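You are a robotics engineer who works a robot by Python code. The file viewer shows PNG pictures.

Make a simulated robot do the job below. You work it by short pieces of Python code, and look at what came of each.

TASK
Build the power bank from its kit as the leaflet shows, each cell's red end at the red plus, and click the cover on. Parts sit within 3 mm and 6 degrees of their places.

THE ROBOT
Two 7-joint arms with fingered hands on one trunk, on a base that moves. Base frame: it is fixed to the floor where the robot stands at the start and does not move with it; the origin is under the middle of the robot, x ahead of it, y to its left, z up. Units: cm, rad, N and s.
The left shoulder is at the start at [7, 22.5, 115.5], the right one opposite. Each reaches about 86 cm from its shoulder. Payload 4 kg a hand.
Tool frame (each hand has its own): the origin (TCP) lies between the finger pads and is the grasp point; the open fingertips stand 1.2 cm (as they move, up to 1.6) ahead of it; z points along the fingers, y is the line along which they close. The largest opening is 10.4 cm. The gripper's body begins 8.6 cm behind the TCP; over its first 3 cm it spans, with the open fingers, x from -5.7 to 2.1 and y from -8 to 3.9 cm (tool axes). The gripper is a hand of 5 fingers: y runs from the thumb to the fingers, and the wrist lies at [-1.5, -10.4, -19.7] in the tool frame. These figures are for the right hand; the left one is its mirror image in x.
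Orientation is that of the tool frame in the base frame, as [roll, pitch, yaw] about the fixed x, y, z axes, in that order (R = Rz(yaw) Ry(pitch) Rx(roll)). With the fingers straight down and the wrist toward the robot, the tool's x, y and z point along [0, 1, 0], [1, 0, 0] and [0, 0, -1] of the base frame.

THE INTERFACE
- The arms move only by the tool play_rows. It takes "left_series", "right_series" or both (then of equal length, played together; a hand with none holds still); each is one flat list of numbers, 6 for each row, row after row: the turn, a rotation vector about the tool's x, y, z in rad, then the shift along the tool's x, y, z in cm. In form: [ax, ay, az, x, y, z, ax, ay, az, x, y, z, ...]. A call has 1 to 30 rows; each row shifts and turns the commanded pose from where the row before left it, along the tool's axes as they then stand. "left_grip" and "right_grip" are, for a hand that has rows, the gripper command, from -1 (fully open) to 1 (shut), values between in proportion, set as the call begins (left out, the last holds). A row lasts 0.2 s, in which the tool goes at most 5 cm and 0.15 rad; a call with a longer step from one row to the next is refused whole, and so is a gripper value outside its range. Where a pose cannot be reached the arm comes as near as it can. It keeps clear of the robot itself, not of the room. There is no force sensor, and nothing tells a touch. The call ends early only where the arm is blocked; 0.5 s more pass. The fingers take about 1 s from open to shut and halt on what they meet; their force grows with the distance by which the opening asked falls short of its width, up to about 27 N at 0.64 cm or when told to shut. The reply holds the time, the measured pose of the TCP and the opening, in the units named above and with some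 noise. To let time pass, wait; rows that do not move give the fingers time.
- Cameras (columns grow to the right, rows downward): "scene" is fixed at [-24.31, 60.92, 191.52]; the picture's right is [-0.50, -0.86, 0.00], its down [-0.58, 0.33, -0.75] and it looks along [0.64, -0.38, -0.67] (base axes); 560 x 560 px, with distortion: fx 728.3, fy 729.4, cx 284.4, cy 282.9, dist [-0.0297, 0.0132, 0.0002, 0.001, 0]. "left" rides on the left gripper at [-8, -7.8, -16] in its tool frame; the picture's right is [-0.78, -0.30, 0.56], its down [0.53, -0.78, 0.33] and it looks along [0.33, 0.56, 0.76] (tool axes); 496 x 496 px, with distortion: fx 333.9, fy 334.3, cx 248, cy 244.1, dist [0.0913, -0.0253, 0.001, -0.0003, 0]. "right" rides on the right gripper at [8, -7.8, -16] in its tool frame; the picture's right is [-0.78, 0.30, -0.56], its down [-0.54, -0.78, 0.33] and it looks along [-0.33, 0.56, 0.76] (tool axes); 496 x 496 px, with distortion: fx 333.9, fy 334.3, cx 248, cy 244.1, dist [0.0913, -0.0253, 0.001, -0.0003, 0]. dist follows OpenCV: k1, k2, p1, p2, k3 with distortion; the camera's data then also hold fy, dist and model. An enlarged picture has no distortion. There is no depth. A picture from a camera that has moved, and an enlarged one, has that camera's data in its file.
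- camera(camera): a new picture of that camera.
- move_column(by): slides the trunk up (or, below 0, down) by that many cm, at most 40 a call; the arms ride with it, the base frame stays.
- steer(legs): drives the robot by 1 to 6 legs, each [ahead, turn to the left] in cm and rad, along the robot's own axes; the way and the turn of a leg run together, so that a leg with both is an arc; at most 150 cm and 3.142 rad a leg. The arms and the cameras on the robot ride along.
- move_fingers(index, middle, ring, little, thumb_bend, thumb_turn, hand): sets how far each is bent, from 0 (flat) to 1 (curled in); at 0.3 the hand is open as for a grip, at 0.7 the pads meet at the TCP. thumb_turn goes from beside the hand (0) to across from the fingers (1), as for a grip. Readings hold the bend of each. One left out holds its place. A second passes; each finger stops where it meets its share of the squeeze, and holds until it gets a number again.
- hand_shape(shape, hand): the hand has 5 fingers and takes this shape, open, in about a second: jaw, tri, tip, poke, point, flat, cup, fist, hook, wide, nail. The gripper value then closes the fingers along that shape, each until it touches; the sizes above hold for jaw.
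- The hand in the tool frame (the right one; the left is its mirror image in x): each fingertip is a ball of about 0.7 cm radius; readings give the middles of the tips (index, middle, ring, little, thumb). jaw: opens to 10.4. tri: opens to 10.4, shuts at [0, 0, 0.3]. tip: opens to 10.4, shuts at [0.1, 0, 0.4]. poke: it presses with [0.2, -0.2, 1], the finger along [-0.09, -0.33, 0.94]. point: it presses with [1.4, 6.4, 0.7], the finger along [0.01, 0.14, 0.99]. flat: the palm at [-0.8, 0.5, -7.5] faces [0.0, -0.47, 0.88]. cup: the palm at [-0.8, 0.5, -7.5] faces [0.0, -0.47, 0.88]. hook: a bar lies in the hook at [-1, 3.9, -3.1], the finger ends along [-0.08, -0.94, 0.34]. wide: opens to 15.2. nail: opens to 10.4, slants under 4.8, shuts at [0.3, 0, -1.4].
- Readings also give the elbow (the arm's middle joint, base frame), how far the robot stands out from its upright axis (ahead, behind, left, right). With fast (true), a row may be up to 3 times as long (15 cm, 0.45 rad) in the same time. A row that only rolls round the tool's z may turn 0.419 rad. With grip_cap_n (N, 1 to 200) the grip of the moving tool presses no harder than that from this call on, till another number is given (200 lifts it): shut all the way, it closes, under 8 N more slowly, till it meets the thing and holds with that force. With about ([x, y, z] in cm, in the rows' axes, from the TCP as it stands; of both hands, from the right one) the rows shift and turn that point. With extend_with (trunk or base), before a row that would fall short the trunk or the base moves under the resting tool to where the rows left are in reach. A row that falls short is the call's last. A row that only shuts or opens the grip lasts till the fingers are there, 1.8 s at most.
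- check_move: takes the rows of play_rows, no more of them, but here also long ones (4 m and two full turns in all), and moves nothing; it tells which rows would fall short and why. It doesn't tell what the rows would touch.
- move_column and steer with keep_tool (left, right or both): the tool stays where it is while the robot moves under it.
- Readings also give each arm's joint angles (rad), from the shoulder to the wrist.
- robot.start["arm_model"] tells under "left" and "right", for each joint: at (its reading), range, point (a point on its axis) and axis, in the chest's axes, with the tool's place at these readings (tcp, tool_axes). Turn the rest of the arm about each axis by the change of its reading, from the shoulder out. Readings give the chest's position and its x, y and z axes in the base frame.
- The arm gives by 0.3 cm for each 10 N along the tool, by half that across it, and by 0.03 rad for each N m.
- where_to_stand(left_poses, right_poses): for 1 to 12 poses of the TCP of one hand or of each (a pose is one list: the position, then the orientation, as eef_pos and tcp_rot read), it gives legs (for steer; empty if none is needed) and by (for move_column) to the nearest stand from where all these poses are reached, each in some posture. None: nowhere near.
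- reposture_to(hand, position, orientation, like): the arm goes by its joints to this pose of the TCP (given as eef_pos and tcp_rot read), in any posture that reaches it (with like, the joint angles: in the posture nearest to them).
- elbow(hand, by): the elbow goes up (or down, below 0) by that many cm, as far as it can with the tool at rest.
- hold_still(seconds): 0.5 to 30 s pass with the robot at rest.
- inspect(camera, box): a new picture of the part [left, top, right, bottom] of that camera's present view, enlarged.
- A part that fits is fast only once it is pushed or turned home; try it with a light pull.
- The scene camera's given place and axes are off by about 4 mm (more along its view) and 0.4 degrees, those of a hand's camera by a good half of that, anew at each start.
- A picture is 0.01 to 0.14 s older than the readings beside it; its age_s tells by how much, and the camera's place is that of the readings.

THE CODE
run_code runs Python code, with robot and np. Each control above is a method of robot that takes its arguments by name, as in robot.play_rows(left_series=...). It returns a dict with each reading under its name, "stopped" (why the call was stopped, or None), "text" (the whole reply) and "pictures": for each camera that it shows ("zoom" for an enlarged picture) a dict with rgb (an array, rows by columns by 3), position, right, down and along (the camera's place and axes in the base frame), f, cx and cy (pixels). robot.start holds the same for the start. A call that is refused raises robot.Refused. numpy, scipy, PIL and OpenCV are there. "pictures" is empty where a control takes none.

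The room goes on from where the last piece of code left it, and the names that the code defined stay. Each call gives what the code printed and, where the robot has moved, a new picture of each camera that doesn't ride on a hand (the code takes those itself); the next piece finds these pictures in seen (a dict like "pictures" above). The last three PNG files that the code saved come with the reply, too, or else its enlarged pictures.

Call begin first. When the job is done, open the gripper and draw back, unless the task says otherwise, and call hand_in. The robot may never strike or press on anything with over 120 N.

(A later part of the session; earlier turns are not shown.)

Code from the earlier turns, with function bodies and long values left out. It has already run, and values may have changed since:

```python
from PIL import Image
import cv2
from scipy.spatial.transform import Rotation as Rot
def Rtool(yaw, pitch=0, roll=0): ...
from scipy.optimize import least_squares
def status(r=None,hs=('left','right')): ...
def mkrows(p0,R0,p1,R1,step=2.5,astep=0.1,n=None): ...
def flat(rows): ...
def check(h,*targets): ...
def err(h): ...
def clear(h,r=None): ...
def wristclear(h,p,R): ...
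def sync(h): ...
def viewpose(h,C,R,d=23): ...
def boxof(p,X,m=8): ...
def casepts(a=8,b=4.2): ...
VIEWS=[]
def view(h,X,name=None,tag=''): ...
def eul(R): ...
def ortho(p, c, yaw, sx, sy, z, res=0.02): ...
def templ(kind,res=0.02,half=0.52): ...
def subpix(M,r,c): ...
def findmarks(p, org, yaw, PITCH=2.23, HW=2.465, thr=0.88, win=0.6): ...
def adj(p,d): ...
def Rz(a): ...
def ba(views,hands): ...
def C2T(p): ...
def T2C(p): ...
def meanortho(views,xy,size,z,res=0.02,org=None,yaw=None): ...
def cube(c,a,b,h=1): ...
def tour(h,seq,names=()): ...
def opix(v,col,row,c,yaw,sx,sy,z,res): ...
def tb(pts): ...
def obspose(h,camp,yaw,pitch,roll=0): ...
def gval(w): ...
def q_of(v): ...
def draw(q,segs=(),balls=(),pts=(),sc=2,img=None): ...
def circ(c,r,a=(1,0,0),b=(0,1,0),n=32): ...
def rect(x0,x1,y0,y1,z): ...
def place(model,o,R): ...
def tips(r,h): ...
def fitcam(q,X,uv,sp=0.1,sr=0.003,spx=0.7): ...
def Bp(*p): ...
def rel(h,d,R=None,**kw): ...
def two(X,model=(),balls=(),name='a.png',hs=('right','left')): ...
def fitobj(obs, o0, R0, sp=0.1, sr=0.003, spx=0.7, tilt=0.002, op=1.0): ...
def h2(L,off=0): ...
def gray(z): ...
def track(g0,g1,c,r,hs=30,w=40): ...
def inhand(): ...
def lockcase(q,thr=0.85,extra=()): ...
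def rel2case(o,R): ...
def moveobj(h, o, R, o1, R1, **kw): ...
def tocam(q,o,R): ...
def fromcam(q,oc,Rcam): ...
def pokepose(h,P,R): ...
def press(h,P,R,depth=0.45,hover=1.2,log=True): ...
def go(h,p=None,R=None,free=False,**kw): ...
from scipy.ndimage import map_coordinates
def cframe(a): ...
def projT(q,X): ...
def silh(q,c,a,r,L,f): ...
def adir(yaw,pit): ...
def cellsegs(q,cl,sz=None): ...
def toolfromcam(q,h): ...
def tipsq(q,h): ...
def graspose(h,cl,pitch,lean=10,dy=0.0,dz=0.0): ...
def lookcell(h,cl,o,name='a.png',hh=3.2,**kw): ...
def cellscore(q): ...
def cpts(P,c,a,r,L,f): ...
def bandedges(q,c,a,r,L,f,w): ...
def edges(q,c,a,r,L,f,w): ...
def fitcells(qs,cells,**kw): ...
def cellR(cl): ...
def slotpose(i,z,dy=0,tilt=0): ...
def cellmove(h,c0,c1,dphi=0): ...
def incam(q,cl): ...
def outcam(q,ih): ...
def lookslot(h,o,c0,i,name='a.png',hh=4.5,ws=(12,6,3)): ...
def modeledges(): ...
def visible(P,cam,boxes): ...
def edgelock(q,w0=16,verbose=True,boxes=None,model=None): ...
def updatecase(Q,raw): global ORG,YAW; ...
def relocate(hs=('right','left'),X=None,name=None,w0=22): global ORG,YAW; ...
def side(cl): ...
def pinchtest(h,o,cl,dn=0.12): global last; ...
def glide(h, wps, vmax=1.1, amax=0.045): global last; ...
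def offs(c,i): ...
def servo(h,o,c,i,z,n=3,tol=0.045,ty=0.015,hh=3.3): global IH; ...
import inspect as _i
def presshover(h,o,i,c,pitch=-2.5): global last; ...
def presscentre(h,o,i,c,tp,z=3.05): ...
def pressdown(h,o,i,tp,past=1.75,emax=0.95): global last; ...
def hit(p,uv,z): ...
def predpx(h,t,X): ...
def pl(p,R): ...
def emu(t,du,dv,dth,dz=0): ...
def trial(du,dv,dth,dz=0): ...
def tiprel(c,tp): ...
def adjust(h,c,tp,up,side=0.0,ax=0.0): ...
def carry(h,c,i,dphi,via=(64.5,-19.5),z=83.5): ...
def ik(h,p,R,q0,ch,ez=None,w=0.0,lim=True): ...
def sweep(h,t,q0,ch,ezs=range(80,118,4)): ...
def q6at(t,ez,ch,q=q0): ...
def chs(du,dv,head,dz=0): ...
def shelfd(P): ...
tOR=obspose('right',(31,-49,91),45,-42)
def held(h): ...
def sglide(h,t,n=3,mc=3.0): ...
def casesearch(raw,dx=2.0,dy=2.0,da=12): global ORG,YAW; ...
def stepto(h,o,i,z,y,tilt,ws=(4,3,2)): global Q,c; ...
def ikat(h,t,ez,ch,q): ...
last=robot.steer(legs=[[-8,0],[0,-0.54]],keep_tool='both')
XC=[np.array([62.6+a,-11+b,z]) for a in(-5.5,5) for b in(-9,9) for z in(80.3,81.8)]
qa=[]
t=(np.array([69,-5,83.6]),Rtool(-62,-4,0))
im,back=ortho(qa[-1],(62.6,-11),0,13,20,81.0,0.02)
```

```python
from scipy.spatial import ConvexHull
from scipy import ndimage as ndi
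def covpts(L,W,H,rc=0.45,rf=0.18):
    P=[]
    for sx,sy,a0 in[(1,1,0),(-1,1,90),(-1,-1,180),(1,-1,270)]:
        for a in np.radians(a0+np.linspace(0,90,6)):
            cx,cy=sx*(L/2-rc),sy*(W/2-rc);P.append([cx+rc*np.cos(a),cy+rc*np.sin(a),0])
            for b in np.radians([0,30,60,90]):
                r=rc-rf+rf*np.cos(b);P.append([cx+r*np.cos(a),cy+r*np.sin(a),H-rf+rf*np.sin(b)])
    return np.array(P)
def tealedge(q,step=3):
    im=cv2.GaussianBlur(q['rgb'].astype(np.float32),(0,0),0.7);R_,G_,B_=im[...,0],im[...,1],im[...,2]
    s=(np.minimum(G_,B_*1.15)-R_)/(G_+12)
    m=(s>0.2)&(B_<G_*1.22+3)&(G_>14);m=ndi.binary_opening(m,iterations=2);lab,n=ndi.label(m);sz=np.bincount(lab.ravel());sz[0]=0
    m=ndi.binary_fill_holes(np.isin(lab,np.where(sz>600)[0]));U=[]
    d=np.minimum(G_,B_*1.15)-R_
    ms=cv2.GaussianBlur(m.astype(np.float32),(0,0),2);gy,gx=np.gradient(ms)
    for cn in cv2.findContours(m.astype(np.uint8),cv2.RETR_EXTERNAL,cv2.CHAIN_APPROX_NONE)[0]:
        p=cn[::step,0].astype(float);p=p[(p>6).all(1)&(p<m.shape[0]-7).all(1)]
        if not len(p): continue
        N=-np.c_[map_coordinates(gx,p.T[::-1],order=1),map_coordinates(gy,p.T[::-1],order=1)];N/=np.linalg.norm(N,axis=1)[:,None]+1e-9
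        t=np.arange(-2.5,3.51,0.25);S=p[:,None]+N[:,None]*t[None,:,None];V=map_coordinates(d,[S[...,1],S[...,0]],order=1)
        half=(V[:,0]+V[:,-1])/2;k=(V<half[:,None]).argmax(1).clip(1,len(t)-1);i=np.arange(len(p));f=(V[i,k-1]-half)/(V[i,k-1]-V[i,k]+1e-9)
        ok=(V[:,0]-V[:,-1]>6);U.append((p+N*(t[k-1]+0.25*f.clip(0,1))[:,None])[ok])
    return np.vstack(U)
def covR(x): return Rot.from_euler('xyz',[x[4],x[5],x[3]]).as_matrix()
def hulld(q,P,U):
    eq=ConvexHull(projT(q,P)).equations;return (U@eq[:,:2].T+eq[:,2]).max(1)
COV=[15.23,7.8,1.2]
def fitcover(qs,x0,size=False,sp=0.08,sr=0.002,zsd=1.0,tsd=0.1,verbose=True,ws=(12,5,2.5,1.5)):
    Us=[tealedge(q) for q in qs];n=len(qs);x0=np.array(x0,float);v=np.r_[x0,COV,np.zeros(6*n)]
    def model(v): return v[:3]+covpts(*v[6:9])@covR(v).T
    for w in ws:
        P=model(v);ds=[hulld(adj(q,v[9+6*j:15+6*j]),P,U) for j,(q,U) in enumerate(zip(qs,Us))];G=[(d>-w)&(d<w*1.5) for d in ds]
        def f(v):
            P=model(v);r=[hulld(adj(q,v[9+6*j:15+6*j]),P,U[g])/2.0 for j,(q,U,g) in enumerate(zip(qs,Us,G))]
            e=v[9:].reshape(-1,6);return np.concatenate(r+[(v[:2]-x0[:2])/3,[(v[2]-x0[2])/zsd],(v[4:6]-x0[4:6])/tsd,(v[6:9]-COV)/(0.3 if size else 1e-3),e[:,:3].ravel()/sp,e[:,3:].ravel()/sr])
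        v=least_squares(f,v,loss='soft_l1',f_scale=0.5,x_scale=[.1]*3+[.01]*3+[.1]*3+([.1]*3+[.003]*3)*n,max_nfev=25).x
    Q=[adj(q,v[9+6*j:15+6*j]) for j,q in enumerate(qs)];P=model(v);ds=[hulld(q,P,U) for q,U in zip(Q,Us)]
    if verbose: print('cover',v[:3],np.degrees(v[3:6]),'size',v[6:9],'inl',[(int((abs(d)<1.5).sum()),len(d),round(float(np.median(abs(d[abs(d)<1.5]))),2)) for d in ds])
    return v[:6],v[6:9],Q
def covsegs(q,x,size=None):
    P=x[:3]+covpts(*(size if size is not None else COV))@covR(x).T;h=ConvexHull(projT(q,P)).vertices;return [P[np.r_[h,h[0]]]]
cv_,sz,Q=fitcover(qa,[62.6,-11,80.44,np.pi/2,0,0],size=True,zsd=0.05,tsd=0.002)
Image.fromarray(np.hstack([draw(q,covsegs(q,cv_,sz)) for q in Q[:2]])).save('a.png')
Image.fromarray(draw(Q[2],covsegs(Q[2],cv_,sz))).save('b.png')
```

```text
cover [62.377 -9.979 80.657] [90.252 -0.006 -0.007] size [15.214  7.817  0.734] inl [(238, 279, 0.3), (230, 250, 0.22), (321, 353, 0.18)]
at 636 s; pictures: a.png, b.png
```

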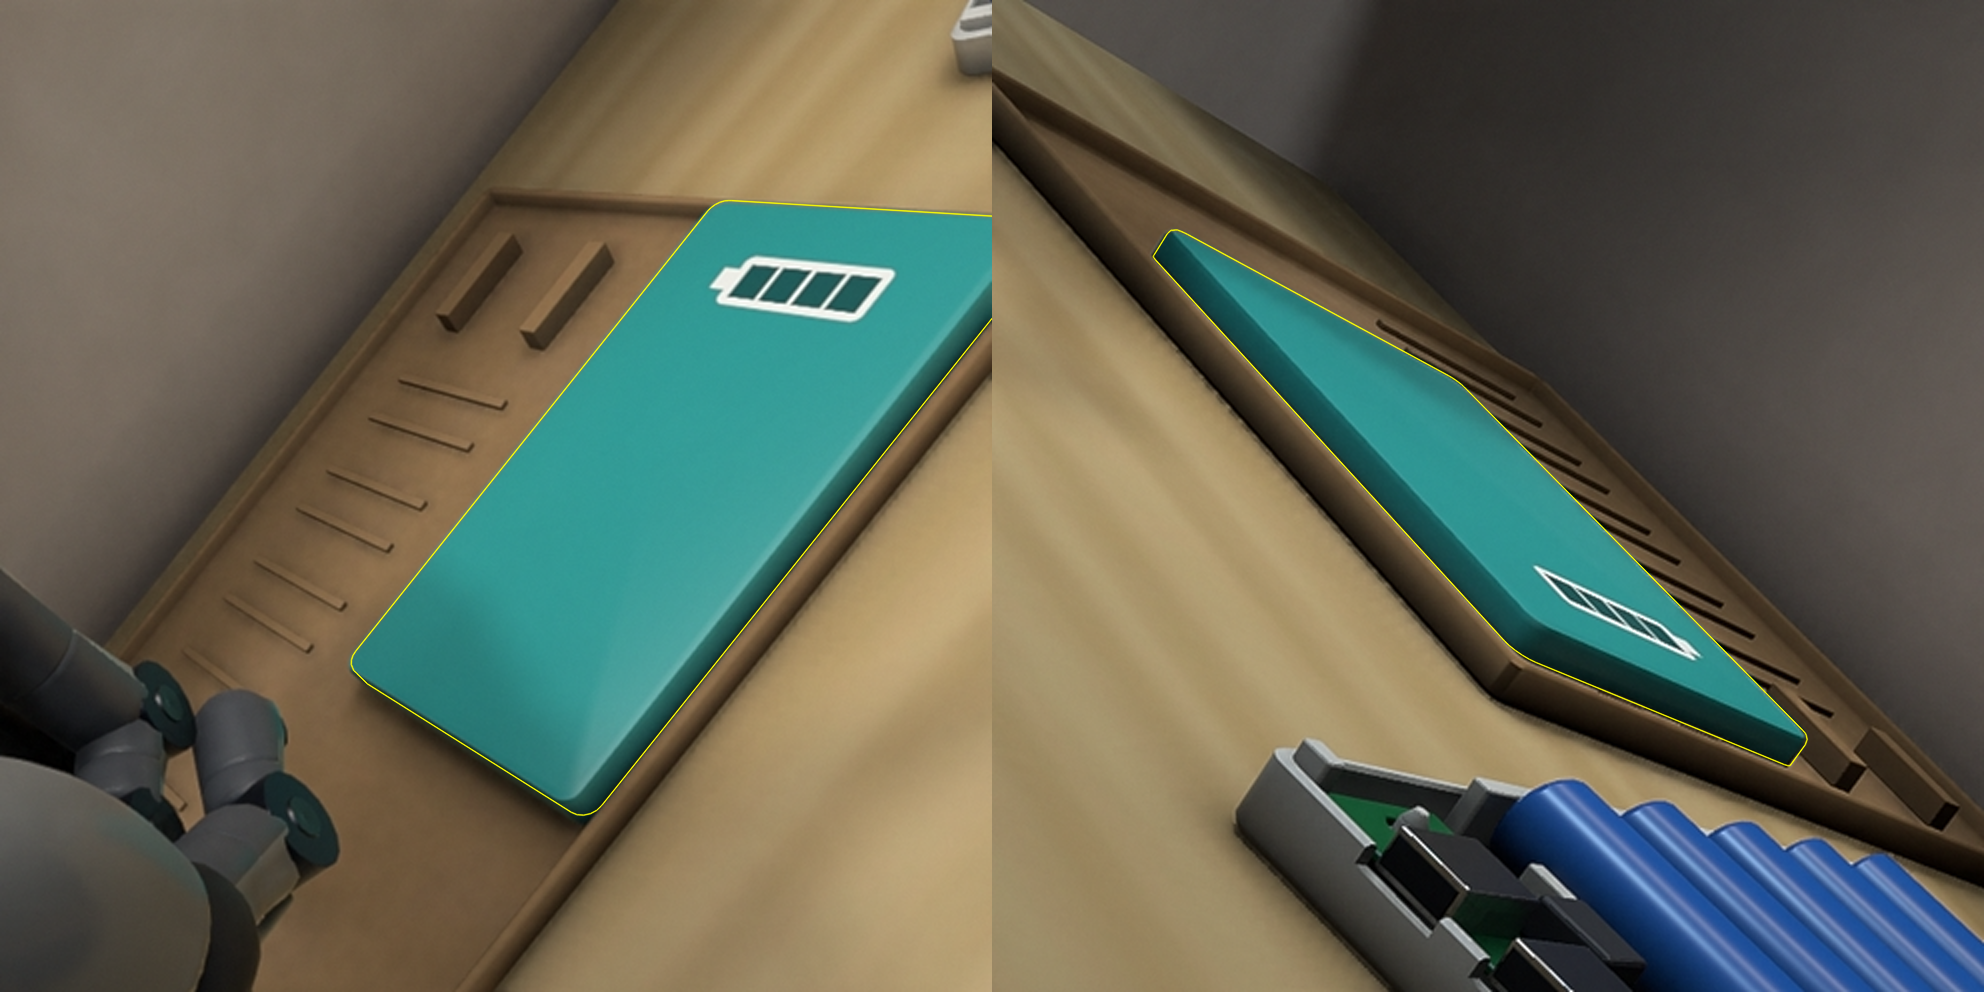

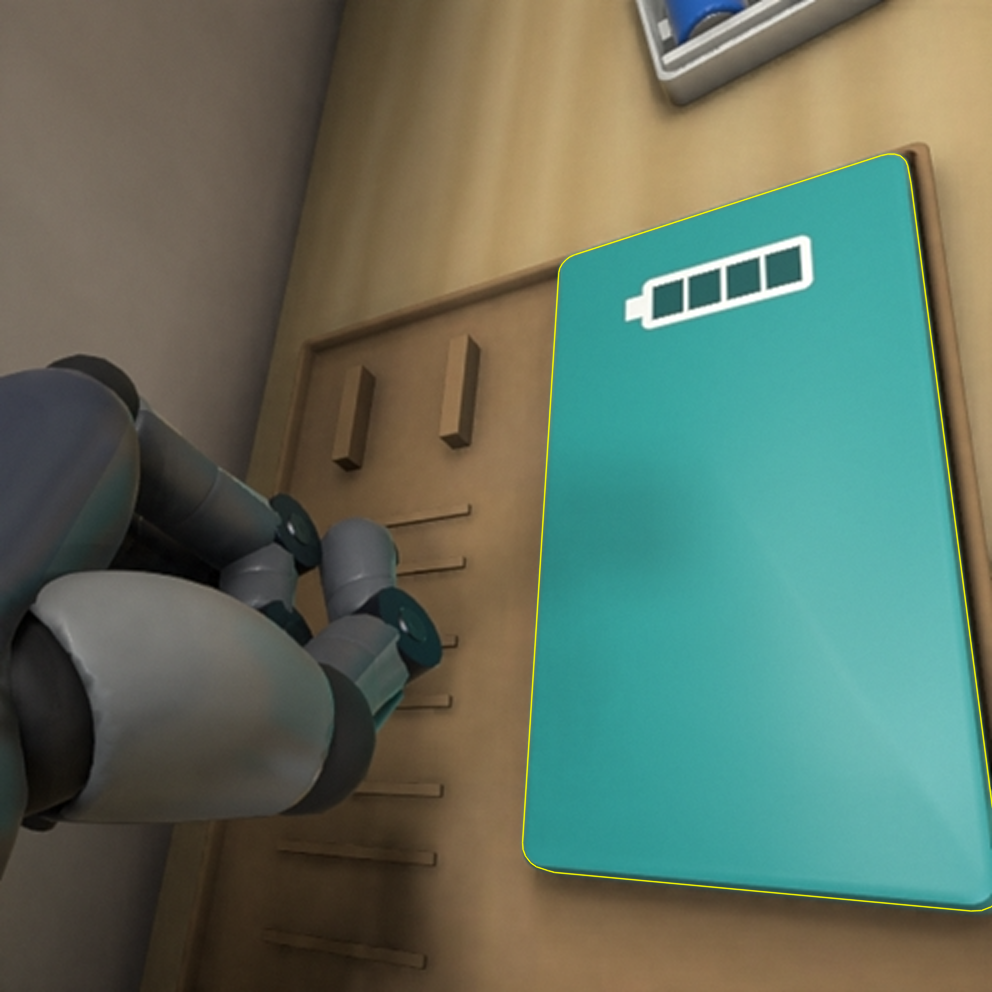

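```python
def iconc(q,z):
    im,back=ortho(q,(62.4,-15.3),0,6,3.5,z,0.02);im=im.astype(float);m=im[...,0]>0.75*im[...,1];m&=im[...,0]>130
    lab,n=ndi.label(m);sz=np.bincount(lab.ravel());sz[0]=0;m=ndi.binary_fill_holes(lab==sz.argmax());r,c_=np.nonzero(m);return back(c_.mean(),r.mean())[:2]
for z in(81.3,81.4,81.5,81.6,81.7): print(z,[iconc(q,z).round(2) for q in qa])
sglide('left',(np.array([62.4,-10,85.3]),Rtool(0,-3,0)),3,mc=1.5)
last=robot.hand_shape(shape='tri',hand='left');print(last['left_width'],last['left_fingertips'])
last=robot.play_rows(left_series=[0]*12,left_grip=gval(8.5));print(last['left_width'],last['left_fingertips']);status(hs=['left']);print(clear('left'))
XH=[np.array([62.4+a,-10+b,z]) for a in(-6,6) for b in(-8,8) for z in(80.3,86)]
qb=two(XH,hs=('left','right'))
```

```text
81.3 [array([ 62.57, -15.43]), array([ 63.06, -14.47]), array([ 62.29, -15.33])]
81.4 [array([ 62.49, -15.35]), array([ 62.73, -14.82]), array([ 62.27, -15.24])]
81.5 [array([ 62.4 , -15.27]), array([ 62.39, -15.17]), array([ 62.24, -15.16])]
81.6 [array([ 62.32, -15.19]), array([ 62.06, -15.52]), array([ 62.21, -15.07])]
81.7 [array([ 62.23, -15.11]), array([ 61.73, -15.88]), array([ 62.19, -14.99])]
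glide left 9.57 clear 3.3 elbow [ 44.288  29.689 101.45 ] [ 0.052 -0.009  0.073] [-0.184  0.125  0.196]
glide left 9.57 clear 2.7 elbow [ 45.37   26.938 100.87 ] [-0.025 -0.002  0.117] [-0.345  0.036 -0.016]
glide left 9.57 clear 3.1 elbow [ 46.441  22.165 100.5  ] [ 0.101 -0.081  0.12 ] [-0.23   0.33   0.172]
9.51 [[-0.92, 5.69, 0.38], [0.92, 5.6, 0.35], [2.5, -0.76, -5.69], [3.63, -0.88, -6.38], [-0.32, -5.63, 0.24]]
8.56 [[-0.87, 4.93, 0.45], [0.91, 5.02, 0.36], [2.41, -0.67, -5.6], [3.63, -0.78, -6.15], [-0.03, -5.08, 0.25]]
left tcp [62.442 -9.937 85.39 ] yaw 0.2 z [0.047, -0.004, -0.999] w 8.56 wrist [ 51.094  -8.351 104.514] elbow [ 46.288  22.085 100.582] q [1.278, 0.749, -1.257, 1.724, 0.684, -1.616, 1.414]
base [-3.54, -0.09, -0.152] chest [ -3.378   1.435 107.33 ] stopped None t 646.4
3.1
at 646 s; pictures: scene, a.png
```

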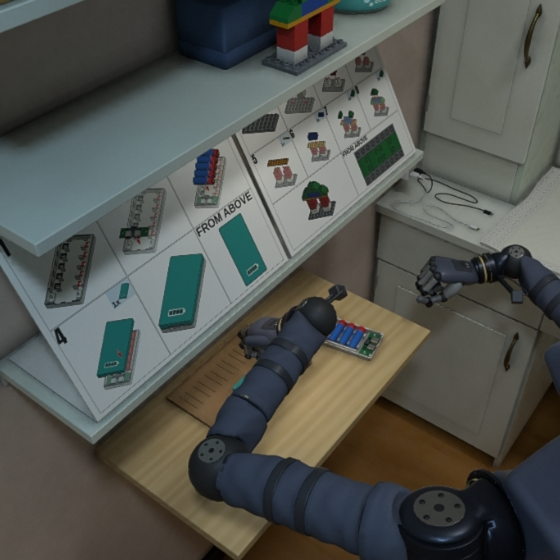

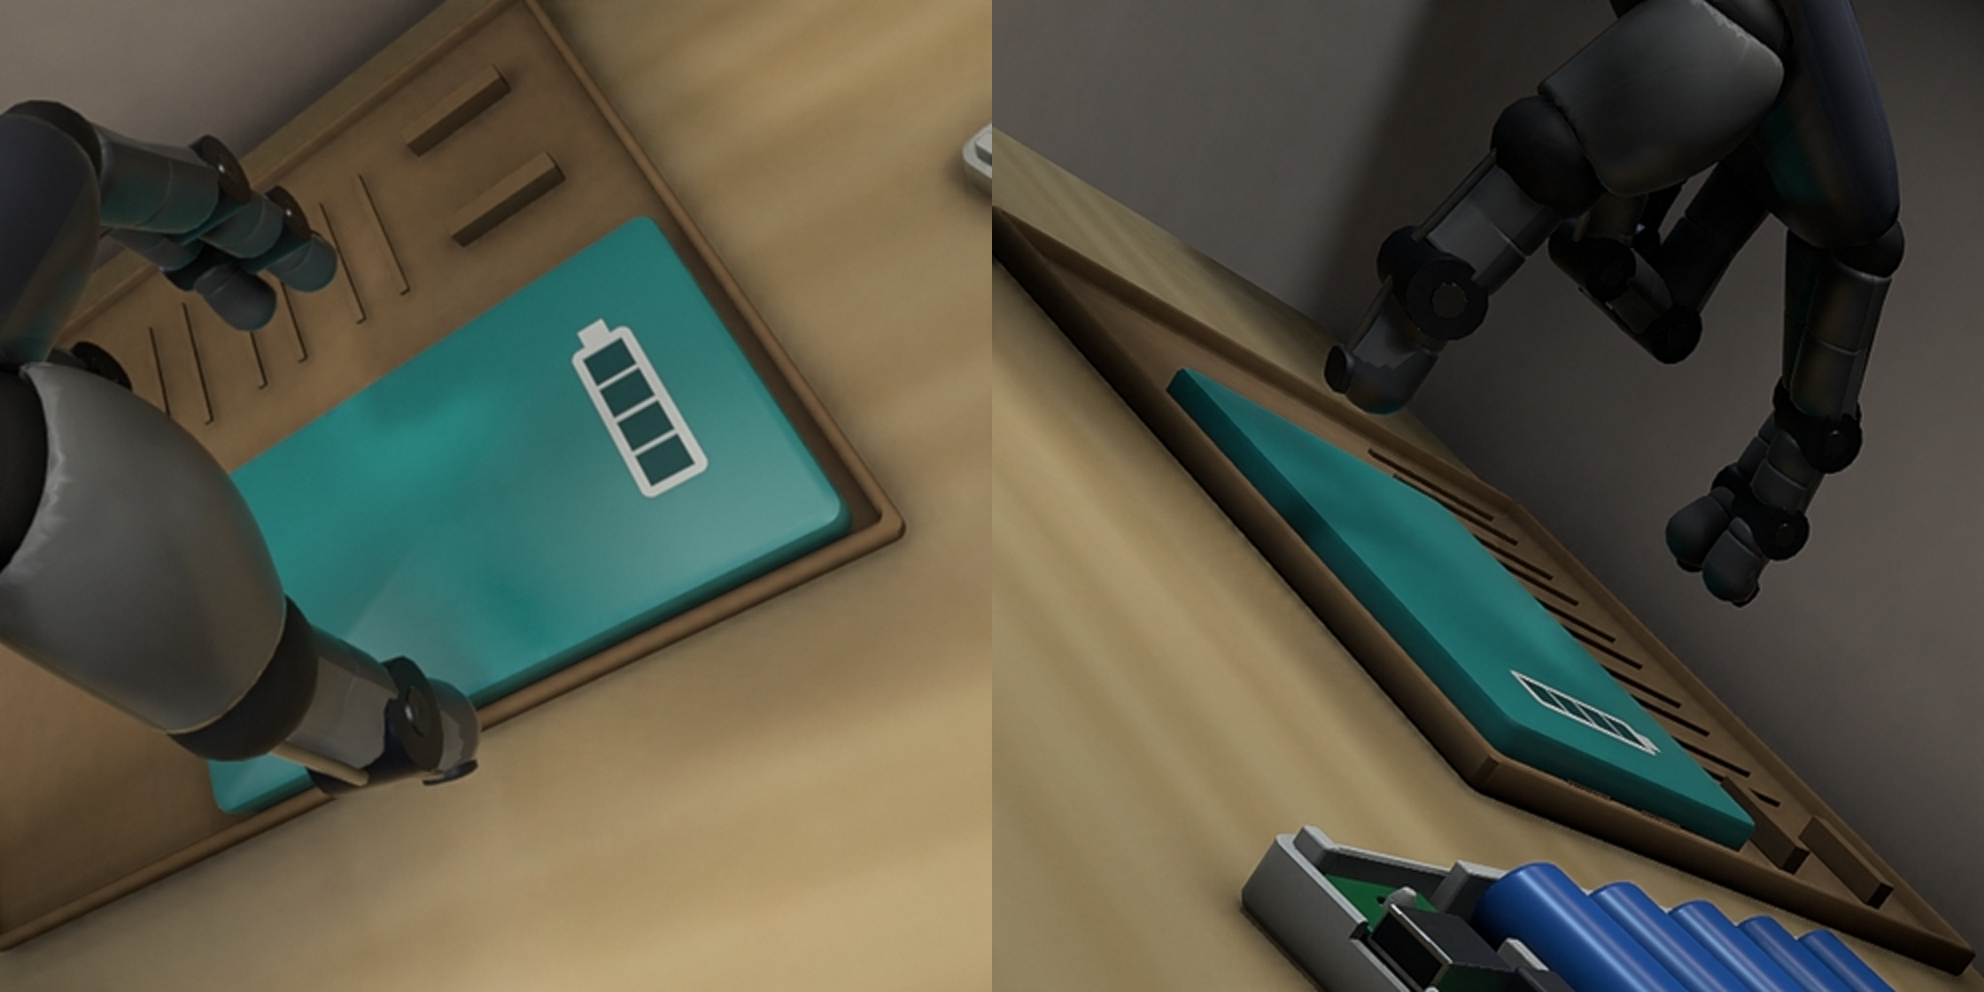

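```python
COV=[15.22,7.8,1.08]
def tips3(q,h):
    p,R=toolfromcam(q,h);return [p+R@np.array(last[h+'_fingertips'][i]) for i in(0,1,4)]
def lookcover(x0,h='left',o='right',hh=3.0,name='a.png',**kw):
    x0=np.array(x0,float);X=[x0[:3]+covR(x0)@[a,b,z] for a in(-8,8) for b in(-5.8,5.8) for z in(-0.2,hh)];qs=[]
    for k in(h,o): view(k,X,None,'x');qs.append(q_of(VIEWS[-1]))
    x,sz,Q=fitcover(qs,x0,**kw);tp=tips3(Q[0],h);tr=[covR(x).T@(t-x[:3]) for t in tp];print('tips in cover (index,middle,thumb)',tr)
    Image.fromarray(np.hstack([draw(q,covsegs(q,x),list(zip(tp,(0.68,0.68,0.75)))) for q in Q])).save(name);return x,tr,Q
go('left',np.array([62.3,-10,82.9]),Rtool(0,-0.5,0),step=0.8,free=True)
cv_,tr,Q=lookcover([62.3,-9.98,80.42,np.pi/2,0,0],zsd=0.03,tsd=0.002);print(err('left'))
```

```text
cover [62.582 -9.687 80.424] [89.718  0.864  0.42 ] size [15.22  7.8   1.08] inl [(231, 362, 0.24), (158, 264, 0.37)]
tips in cover (index,middle,thumb) [array([-1.112, -5.015,  2.077]), array([ 0.668, -5.098,  2.183]), array([-0.304,  5.   ,  2.121])]
(array([ 0.11 , -0.194,  0.04 ]), array([-0.057,  0.237,  0.001]))
at 648 s; pictures: scene, a.png
```

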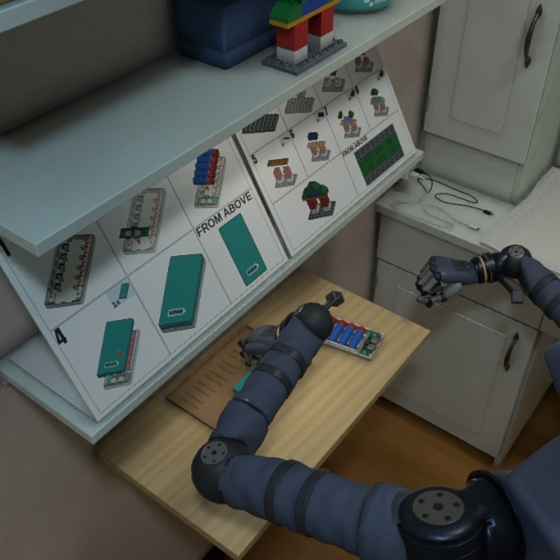

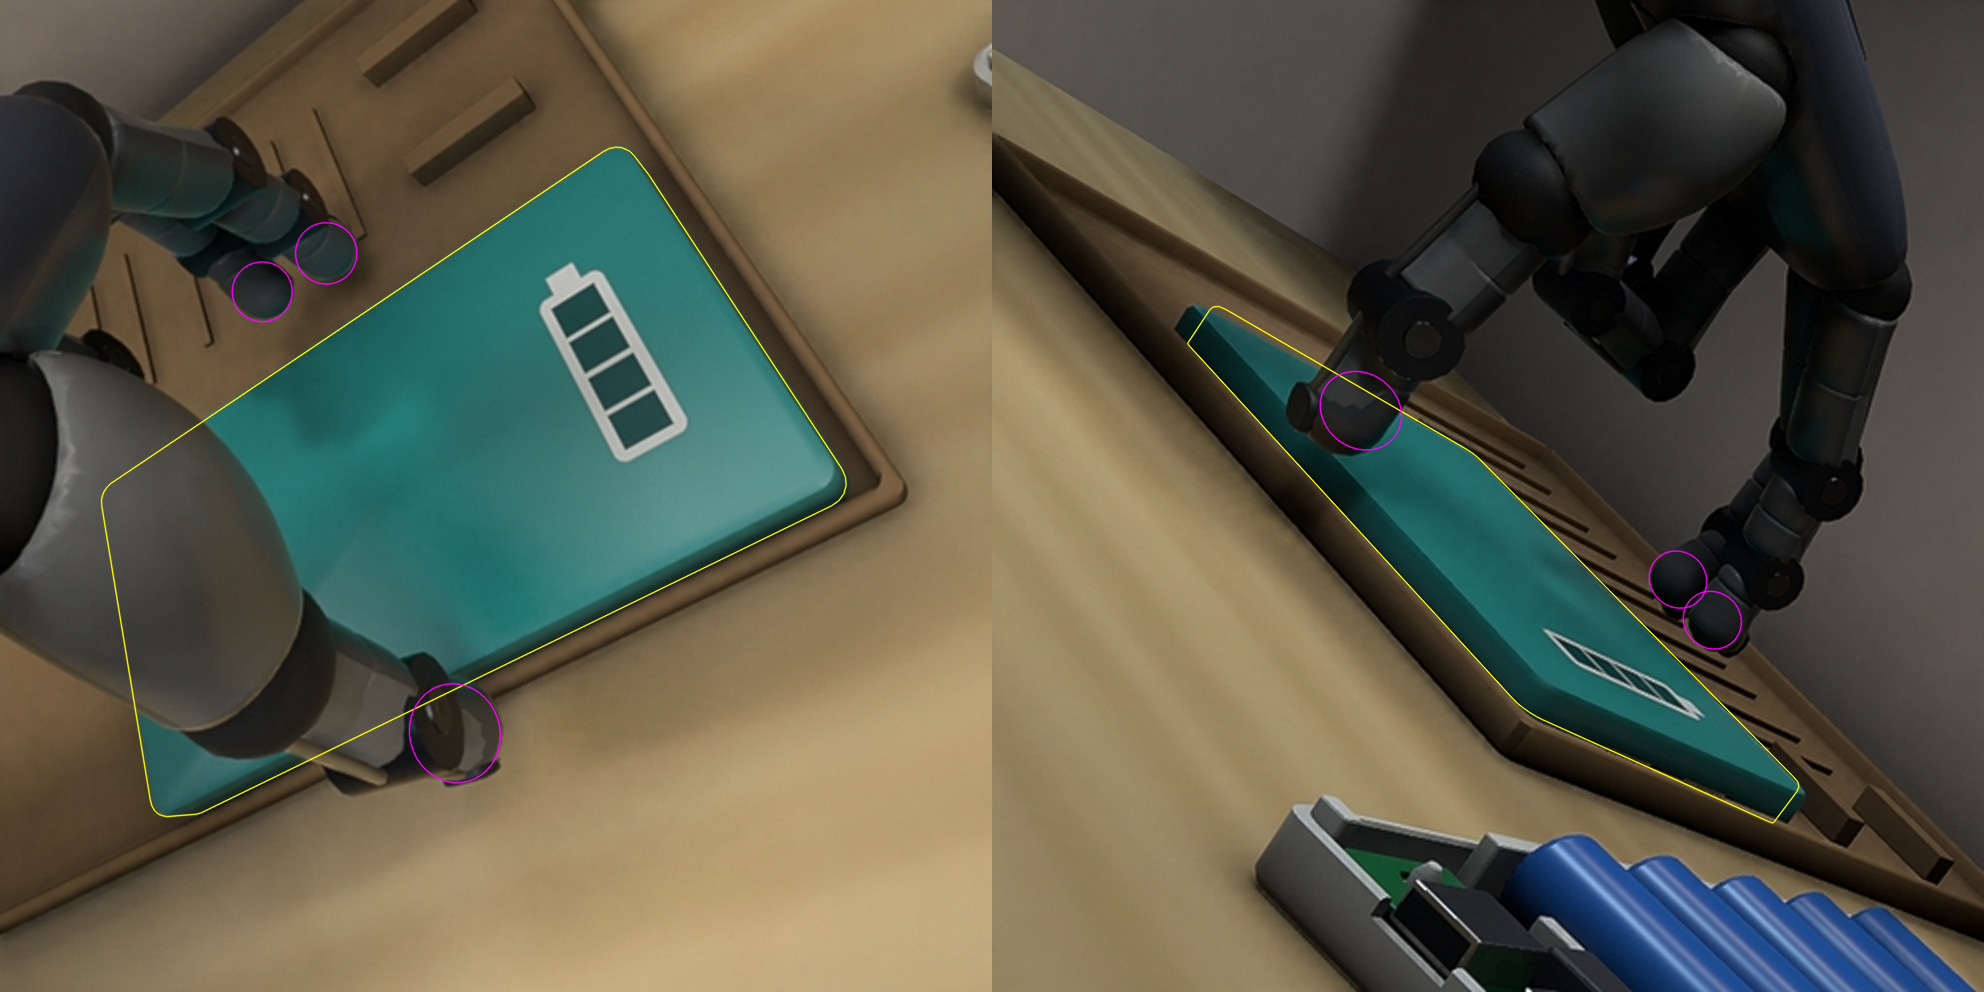

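```python
def hulld2(q,P,U,low):
    Hh=ConvexHull(projT(q,P));eq=Hh.equations;Dm=U@eq[:,:2].T+eq[:,2];k=Dm.argmax(1);return Dm.max(1),low[Hh.simplices[k]].all(1)
def fitcover(qs,x0,size=False,sp=0.08,sr=0.002,zsd=1.0,tsd=0.1,verbose=True,ws=(12,5,2.5,1.5),nobottom=False):
    Us=[tealedge(q) for q in qs];n=len(qs);x0=np.array(x0,float);v=np.r_[x0,COV,np.zeros(6*n)];low=covpts(*COV)[:,2]==0
    def model(v): return v[:3]+covpts(*v[6:9])@covR(v).T
    for w in ws:
        P=model(v);ds=[hulld2(adj(q,v[9+6*j:15+6*j]),P,U,low) for j,(q,U) in enumerate(zip(qs,Us))];G=[(d>-w)&(d<w*1.5)&~(b&nobottom) for d,b in ds]
        def f(v):
            P=model(v);r=np.concatenate([hulld(adj(q,v[9+6*j:15+6*j]),P,U[g]) for j,(q,U,g) in enumerate(zip(qs,Us,G))])
            r=np.sign(r)*np.sqrt(2*(np.sqrt(1+(r/0.7)**2)-1))*0.7/2.0
            e=v[9:].reshape(-1,6);return np.concatenate([r,(v[:2]-x0[:2])/3,[(v[2]-x0[2])/zsd],(v[4:6]-x0[4:6])/tsd,(v[6:9]-COV)/(0.3 if size else 1e-3),e[:,:3].ravel()/sp,e[:,3:].ravel()/sr])
        v=least_squares(f,v,x_scale=[.1]*3+[.01]*3+[.1]*3+([.1]*3+[.003]*3)*n,max_nfev=25).x
    Q=[adj(q,v[9+6*j:15+6*j]) for j,q in enumerate(qs)];P=model(v);ds=[hulld(q,P,U) for q,U in zip(Q,Us)]
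    if verbose: print('cover',v[:3],np.degrees(v[3:6]),'size',v[6:9],'inl',[(int((abs(d)<1.5).sum()),len(d),round(float(np.median(abs(d[abs(d)<1.5]))),2)) for d in ds])
    return v[:6],v[6:9],Q
x_,sz,Qs=fitcover(qa+qb,[62.3,-9.98,80.42,np.pi/2,0,0],size=True,zsd=0.3,tsd=0.001,nobottom=True)
cv_,tr,Q=lookcover([62.3,-9.98,80.42,np.pi/2,0,0],zsd=0.03,tsd=0.002,nobottom=True)
ims=[]
for z in(80.7,80.85,81.0):
    ims.append(np.vstack([ortho(q,(58.3,-17.5),0,3,4,z,0.0125)[0] for q in(Qs[2],Qs[3],Qs[1])]))
Image.fromarray(np.hstack(ims)).save('b.png')
```

```text
cover [62.449 -9.946 80.428] [90.115 -0.    -0.022] size [15.22   7.777  1.088] inl [(127, 279, 0.07), (119, 250, 0.15), (321, 353, 0.19), (207, 278, 0.39), (109, 208, 0.14)]
cover [62.525 -9.908 80.424] [90.095  0.013 -0.052] size [15.22  7.8   1.08] inl [(211, 362, 0.15), (102, 266, 0.17)]
tips in cover (index,middle,thumb) [array([-1.117, -4.972,  2.116]), array([ 0.663, -5.064,  2.199]), array([-0.261,  5.037,  2.263])]
at 648 s; pictures: a.png, b.png
```

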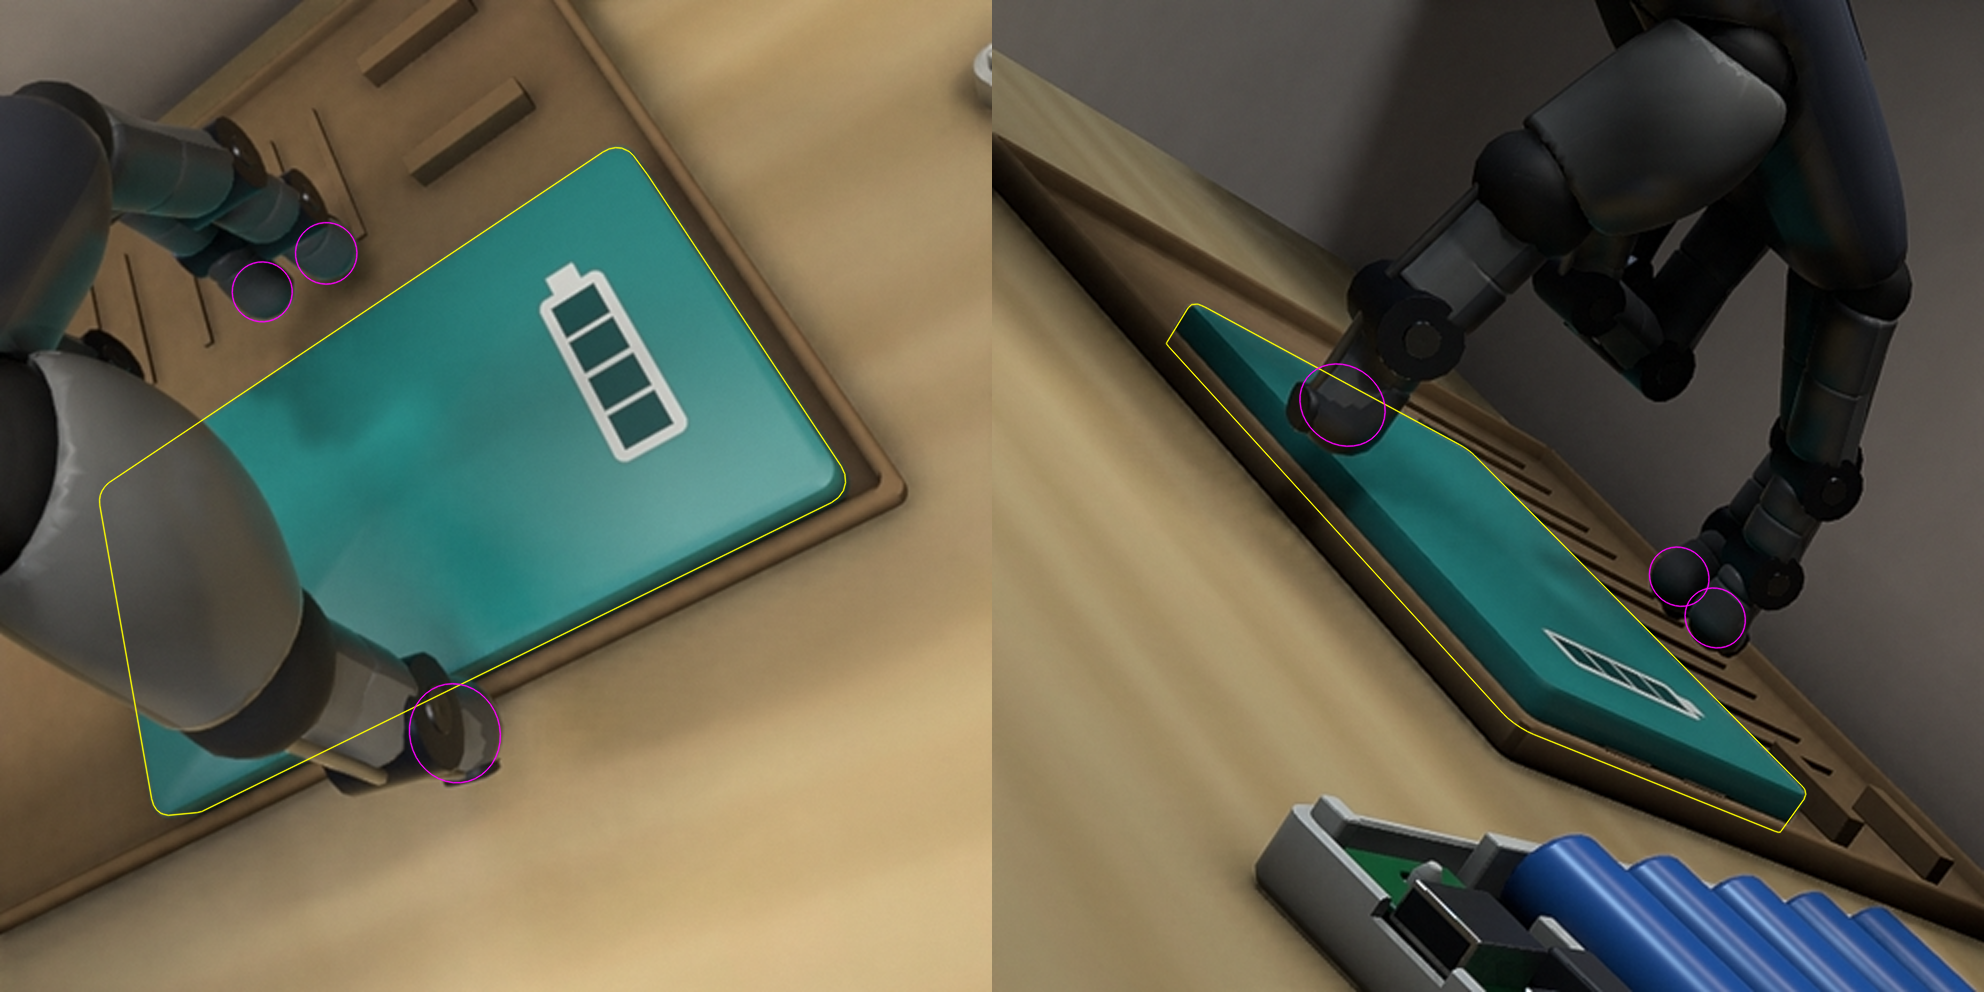

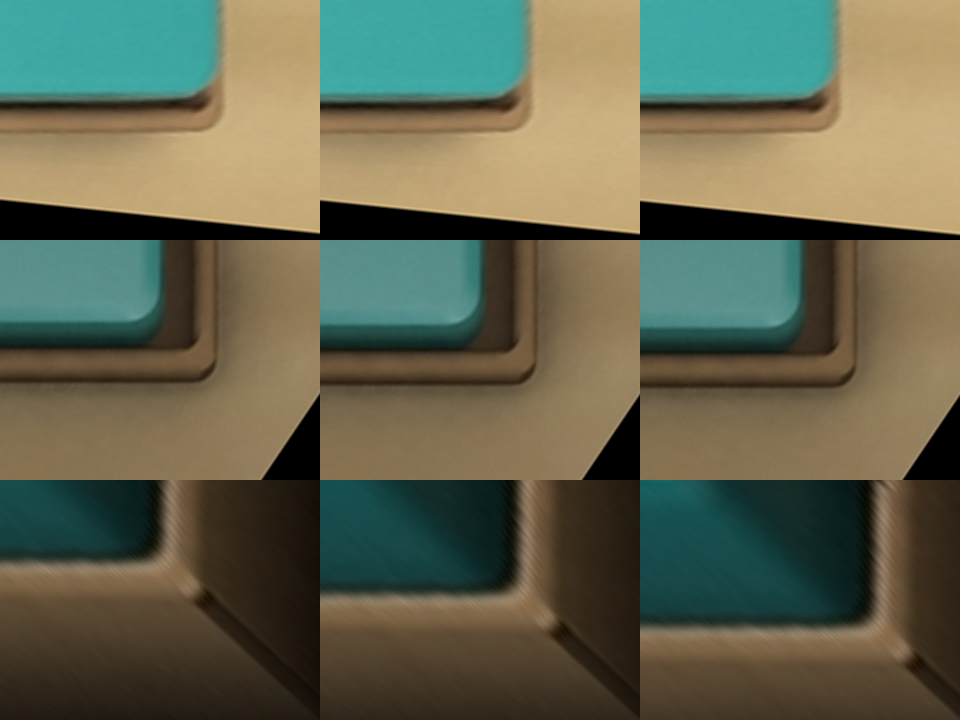

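```python
rel('left',[0,0.26,1.45-tr[2][2]],step=0.4)
cv_,tr,Q=lookcover(cv_,zsd=0.03,tsd=0.002,nobottom=True,name='b.png')
if 1.3<tr[2][2]<1.6:
    gap=tr[2][1]-3.9-0.62
    rel('left',[gap+1.6,0,0],step=0.2);print(err('left'))
    rel('left',[-0.2,0,0],step=0.2)
    cv_,tr,Q=lookcover(cv_+[1.6,0,0,0,0,0],zsd=0.03,tsd=0.002,nobottom=True,ws=(25,12,5,2.5,1.5))
```

```text
cover [62.485 -9.857 80.418] [90.     0.023 -0.073] size [15.22  7.8   1.08] inl [(229, 399, 0.24), (104, 251, 0.12)]
tips in cover (index,middle,thumb) [array([-0.883, -4.92 ,  1.273]), array([ 0.897, -5.009,  1.356]), array([-0.044,  5.091,  1.432])]
(array([-0.127, -0.082, -0.017]), array([-0.057,  0.351,  0.001]))
cover [64.223 -9.87  80.423] [90.576  0.031 -0.111] size [15.22  7.8   1.08] inl [(224, 415, 0.13), (156, 266, 0.22)]
tips in cover (index,middle,thumb) [array([-0.833, -5.027,  1.253]), array([ 0.946, -5.133,  1.334]), array([0.103, 4.976, 1.381])]
at 651 s; pictures: scene, b.png, a.png
```

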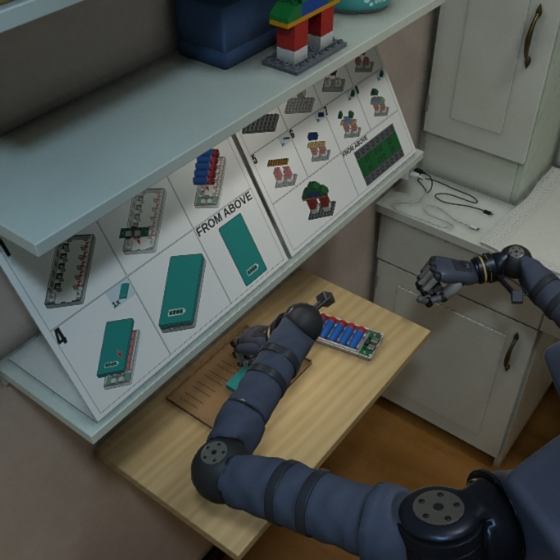

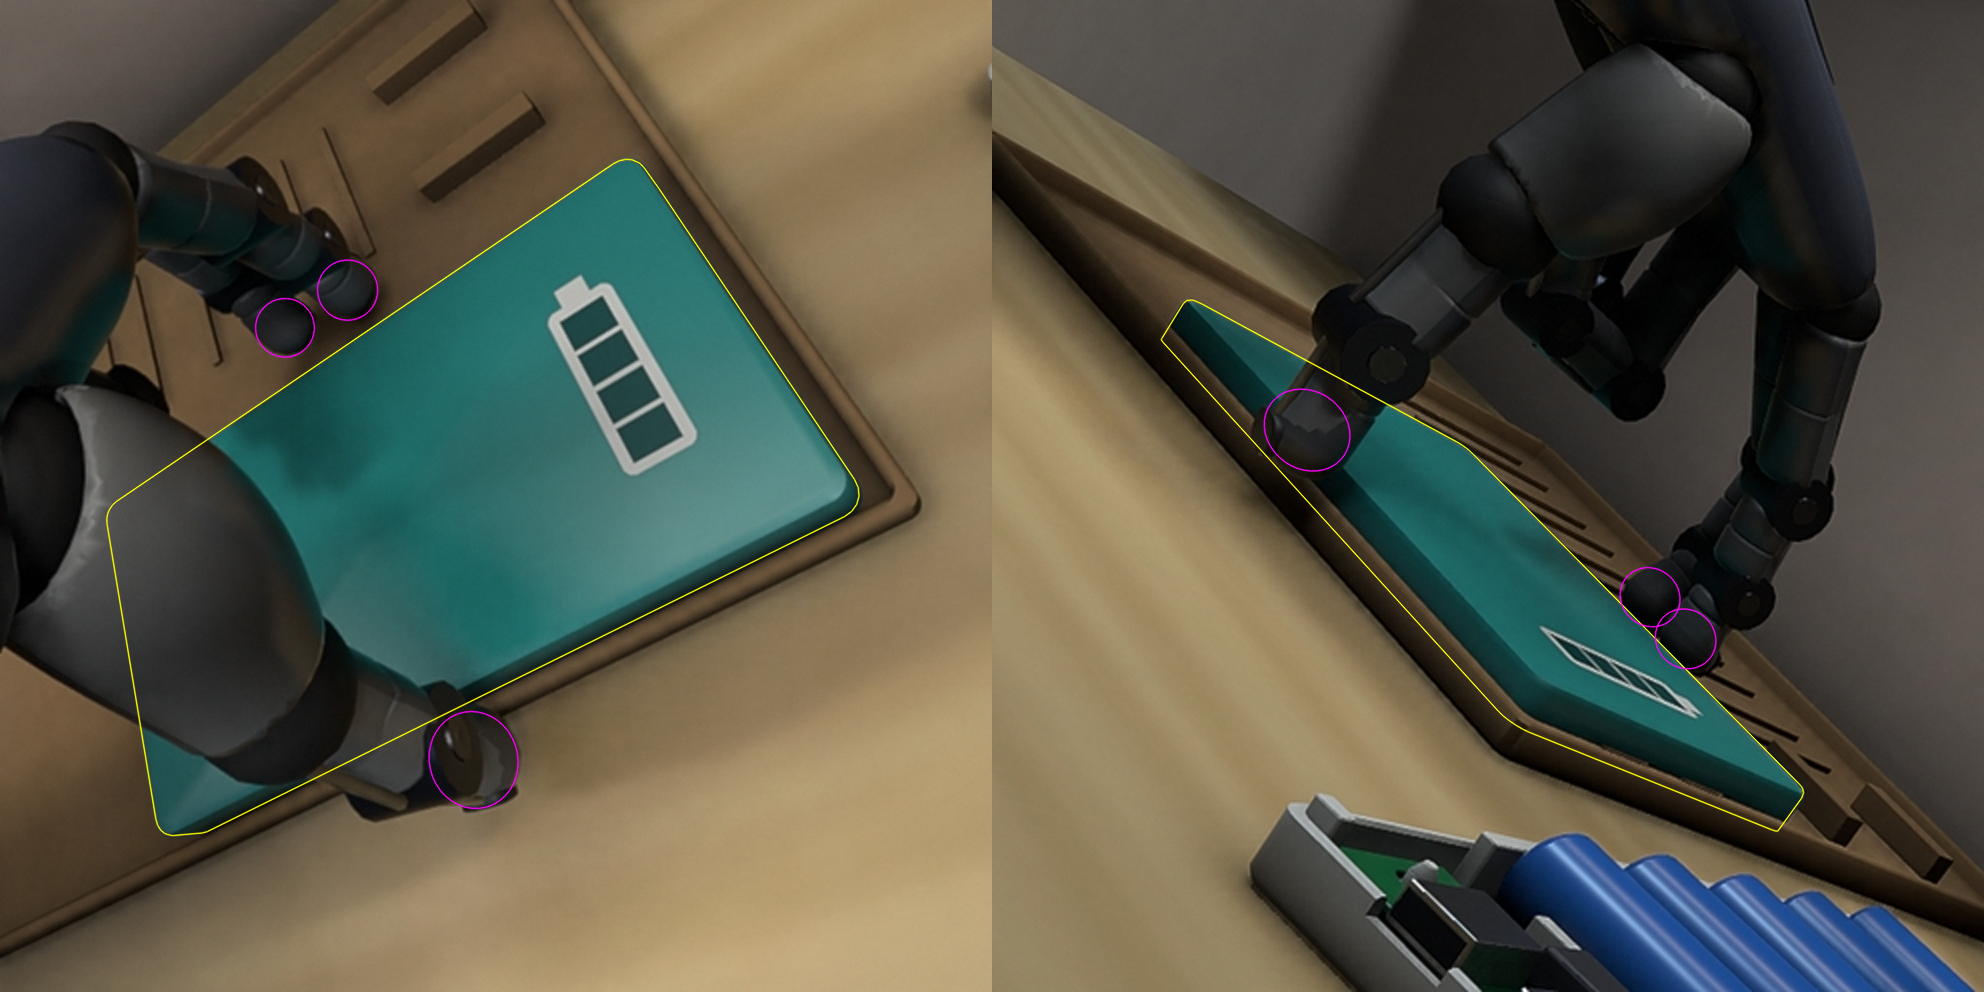

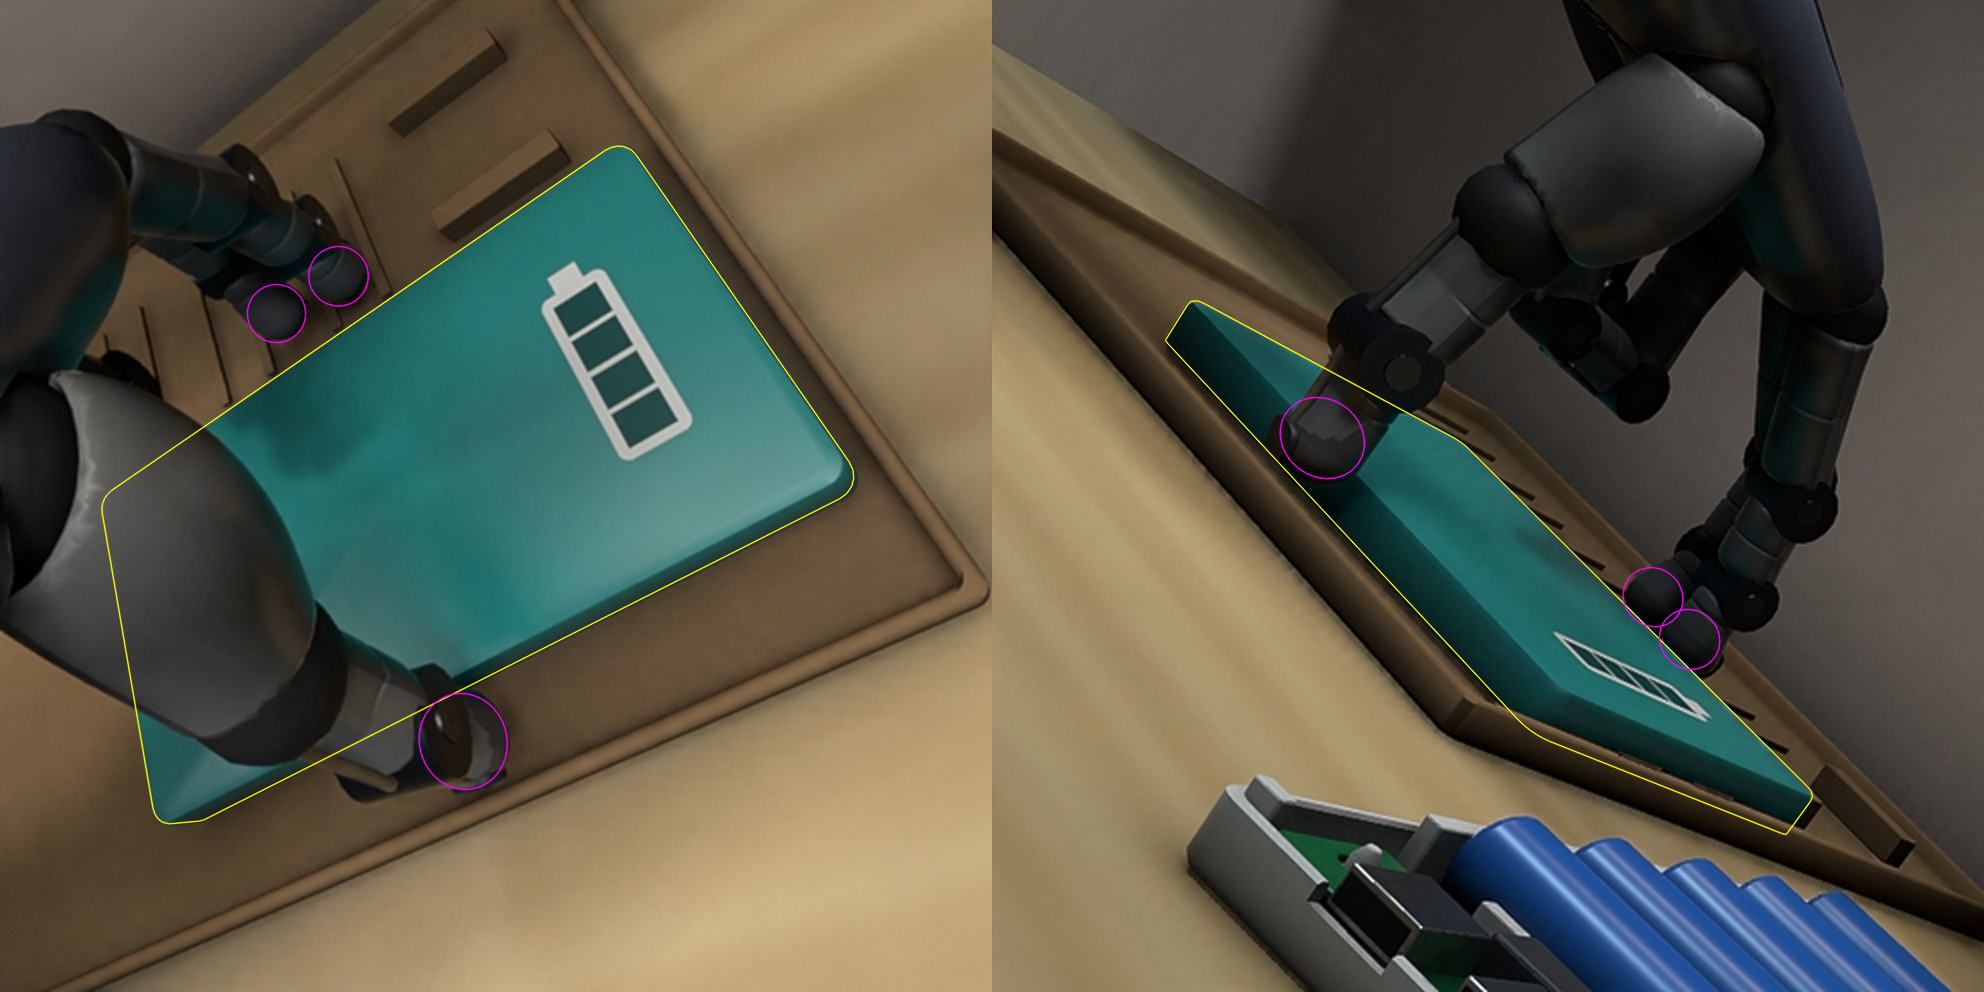

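```python
im,back=ortho(Q[0],(cv_[0]+4.8,cv_[1]),0,4,10,80.54,0.01);im=np.ascontiguousarray((im.astype(float)*1.6).clip(0,255).astype(np.uint8))
for k in range(-4,5): cv2.line(im,(500-100*k,380),(500-100*k,399),(255,255,0),1);cv2.putText(im,str(k),(505-100*k,395),0,0.5,(255,255,0))
Image.fromarray(im).save('a.png')
```

```text
at 651 s; pictures: a.png
```

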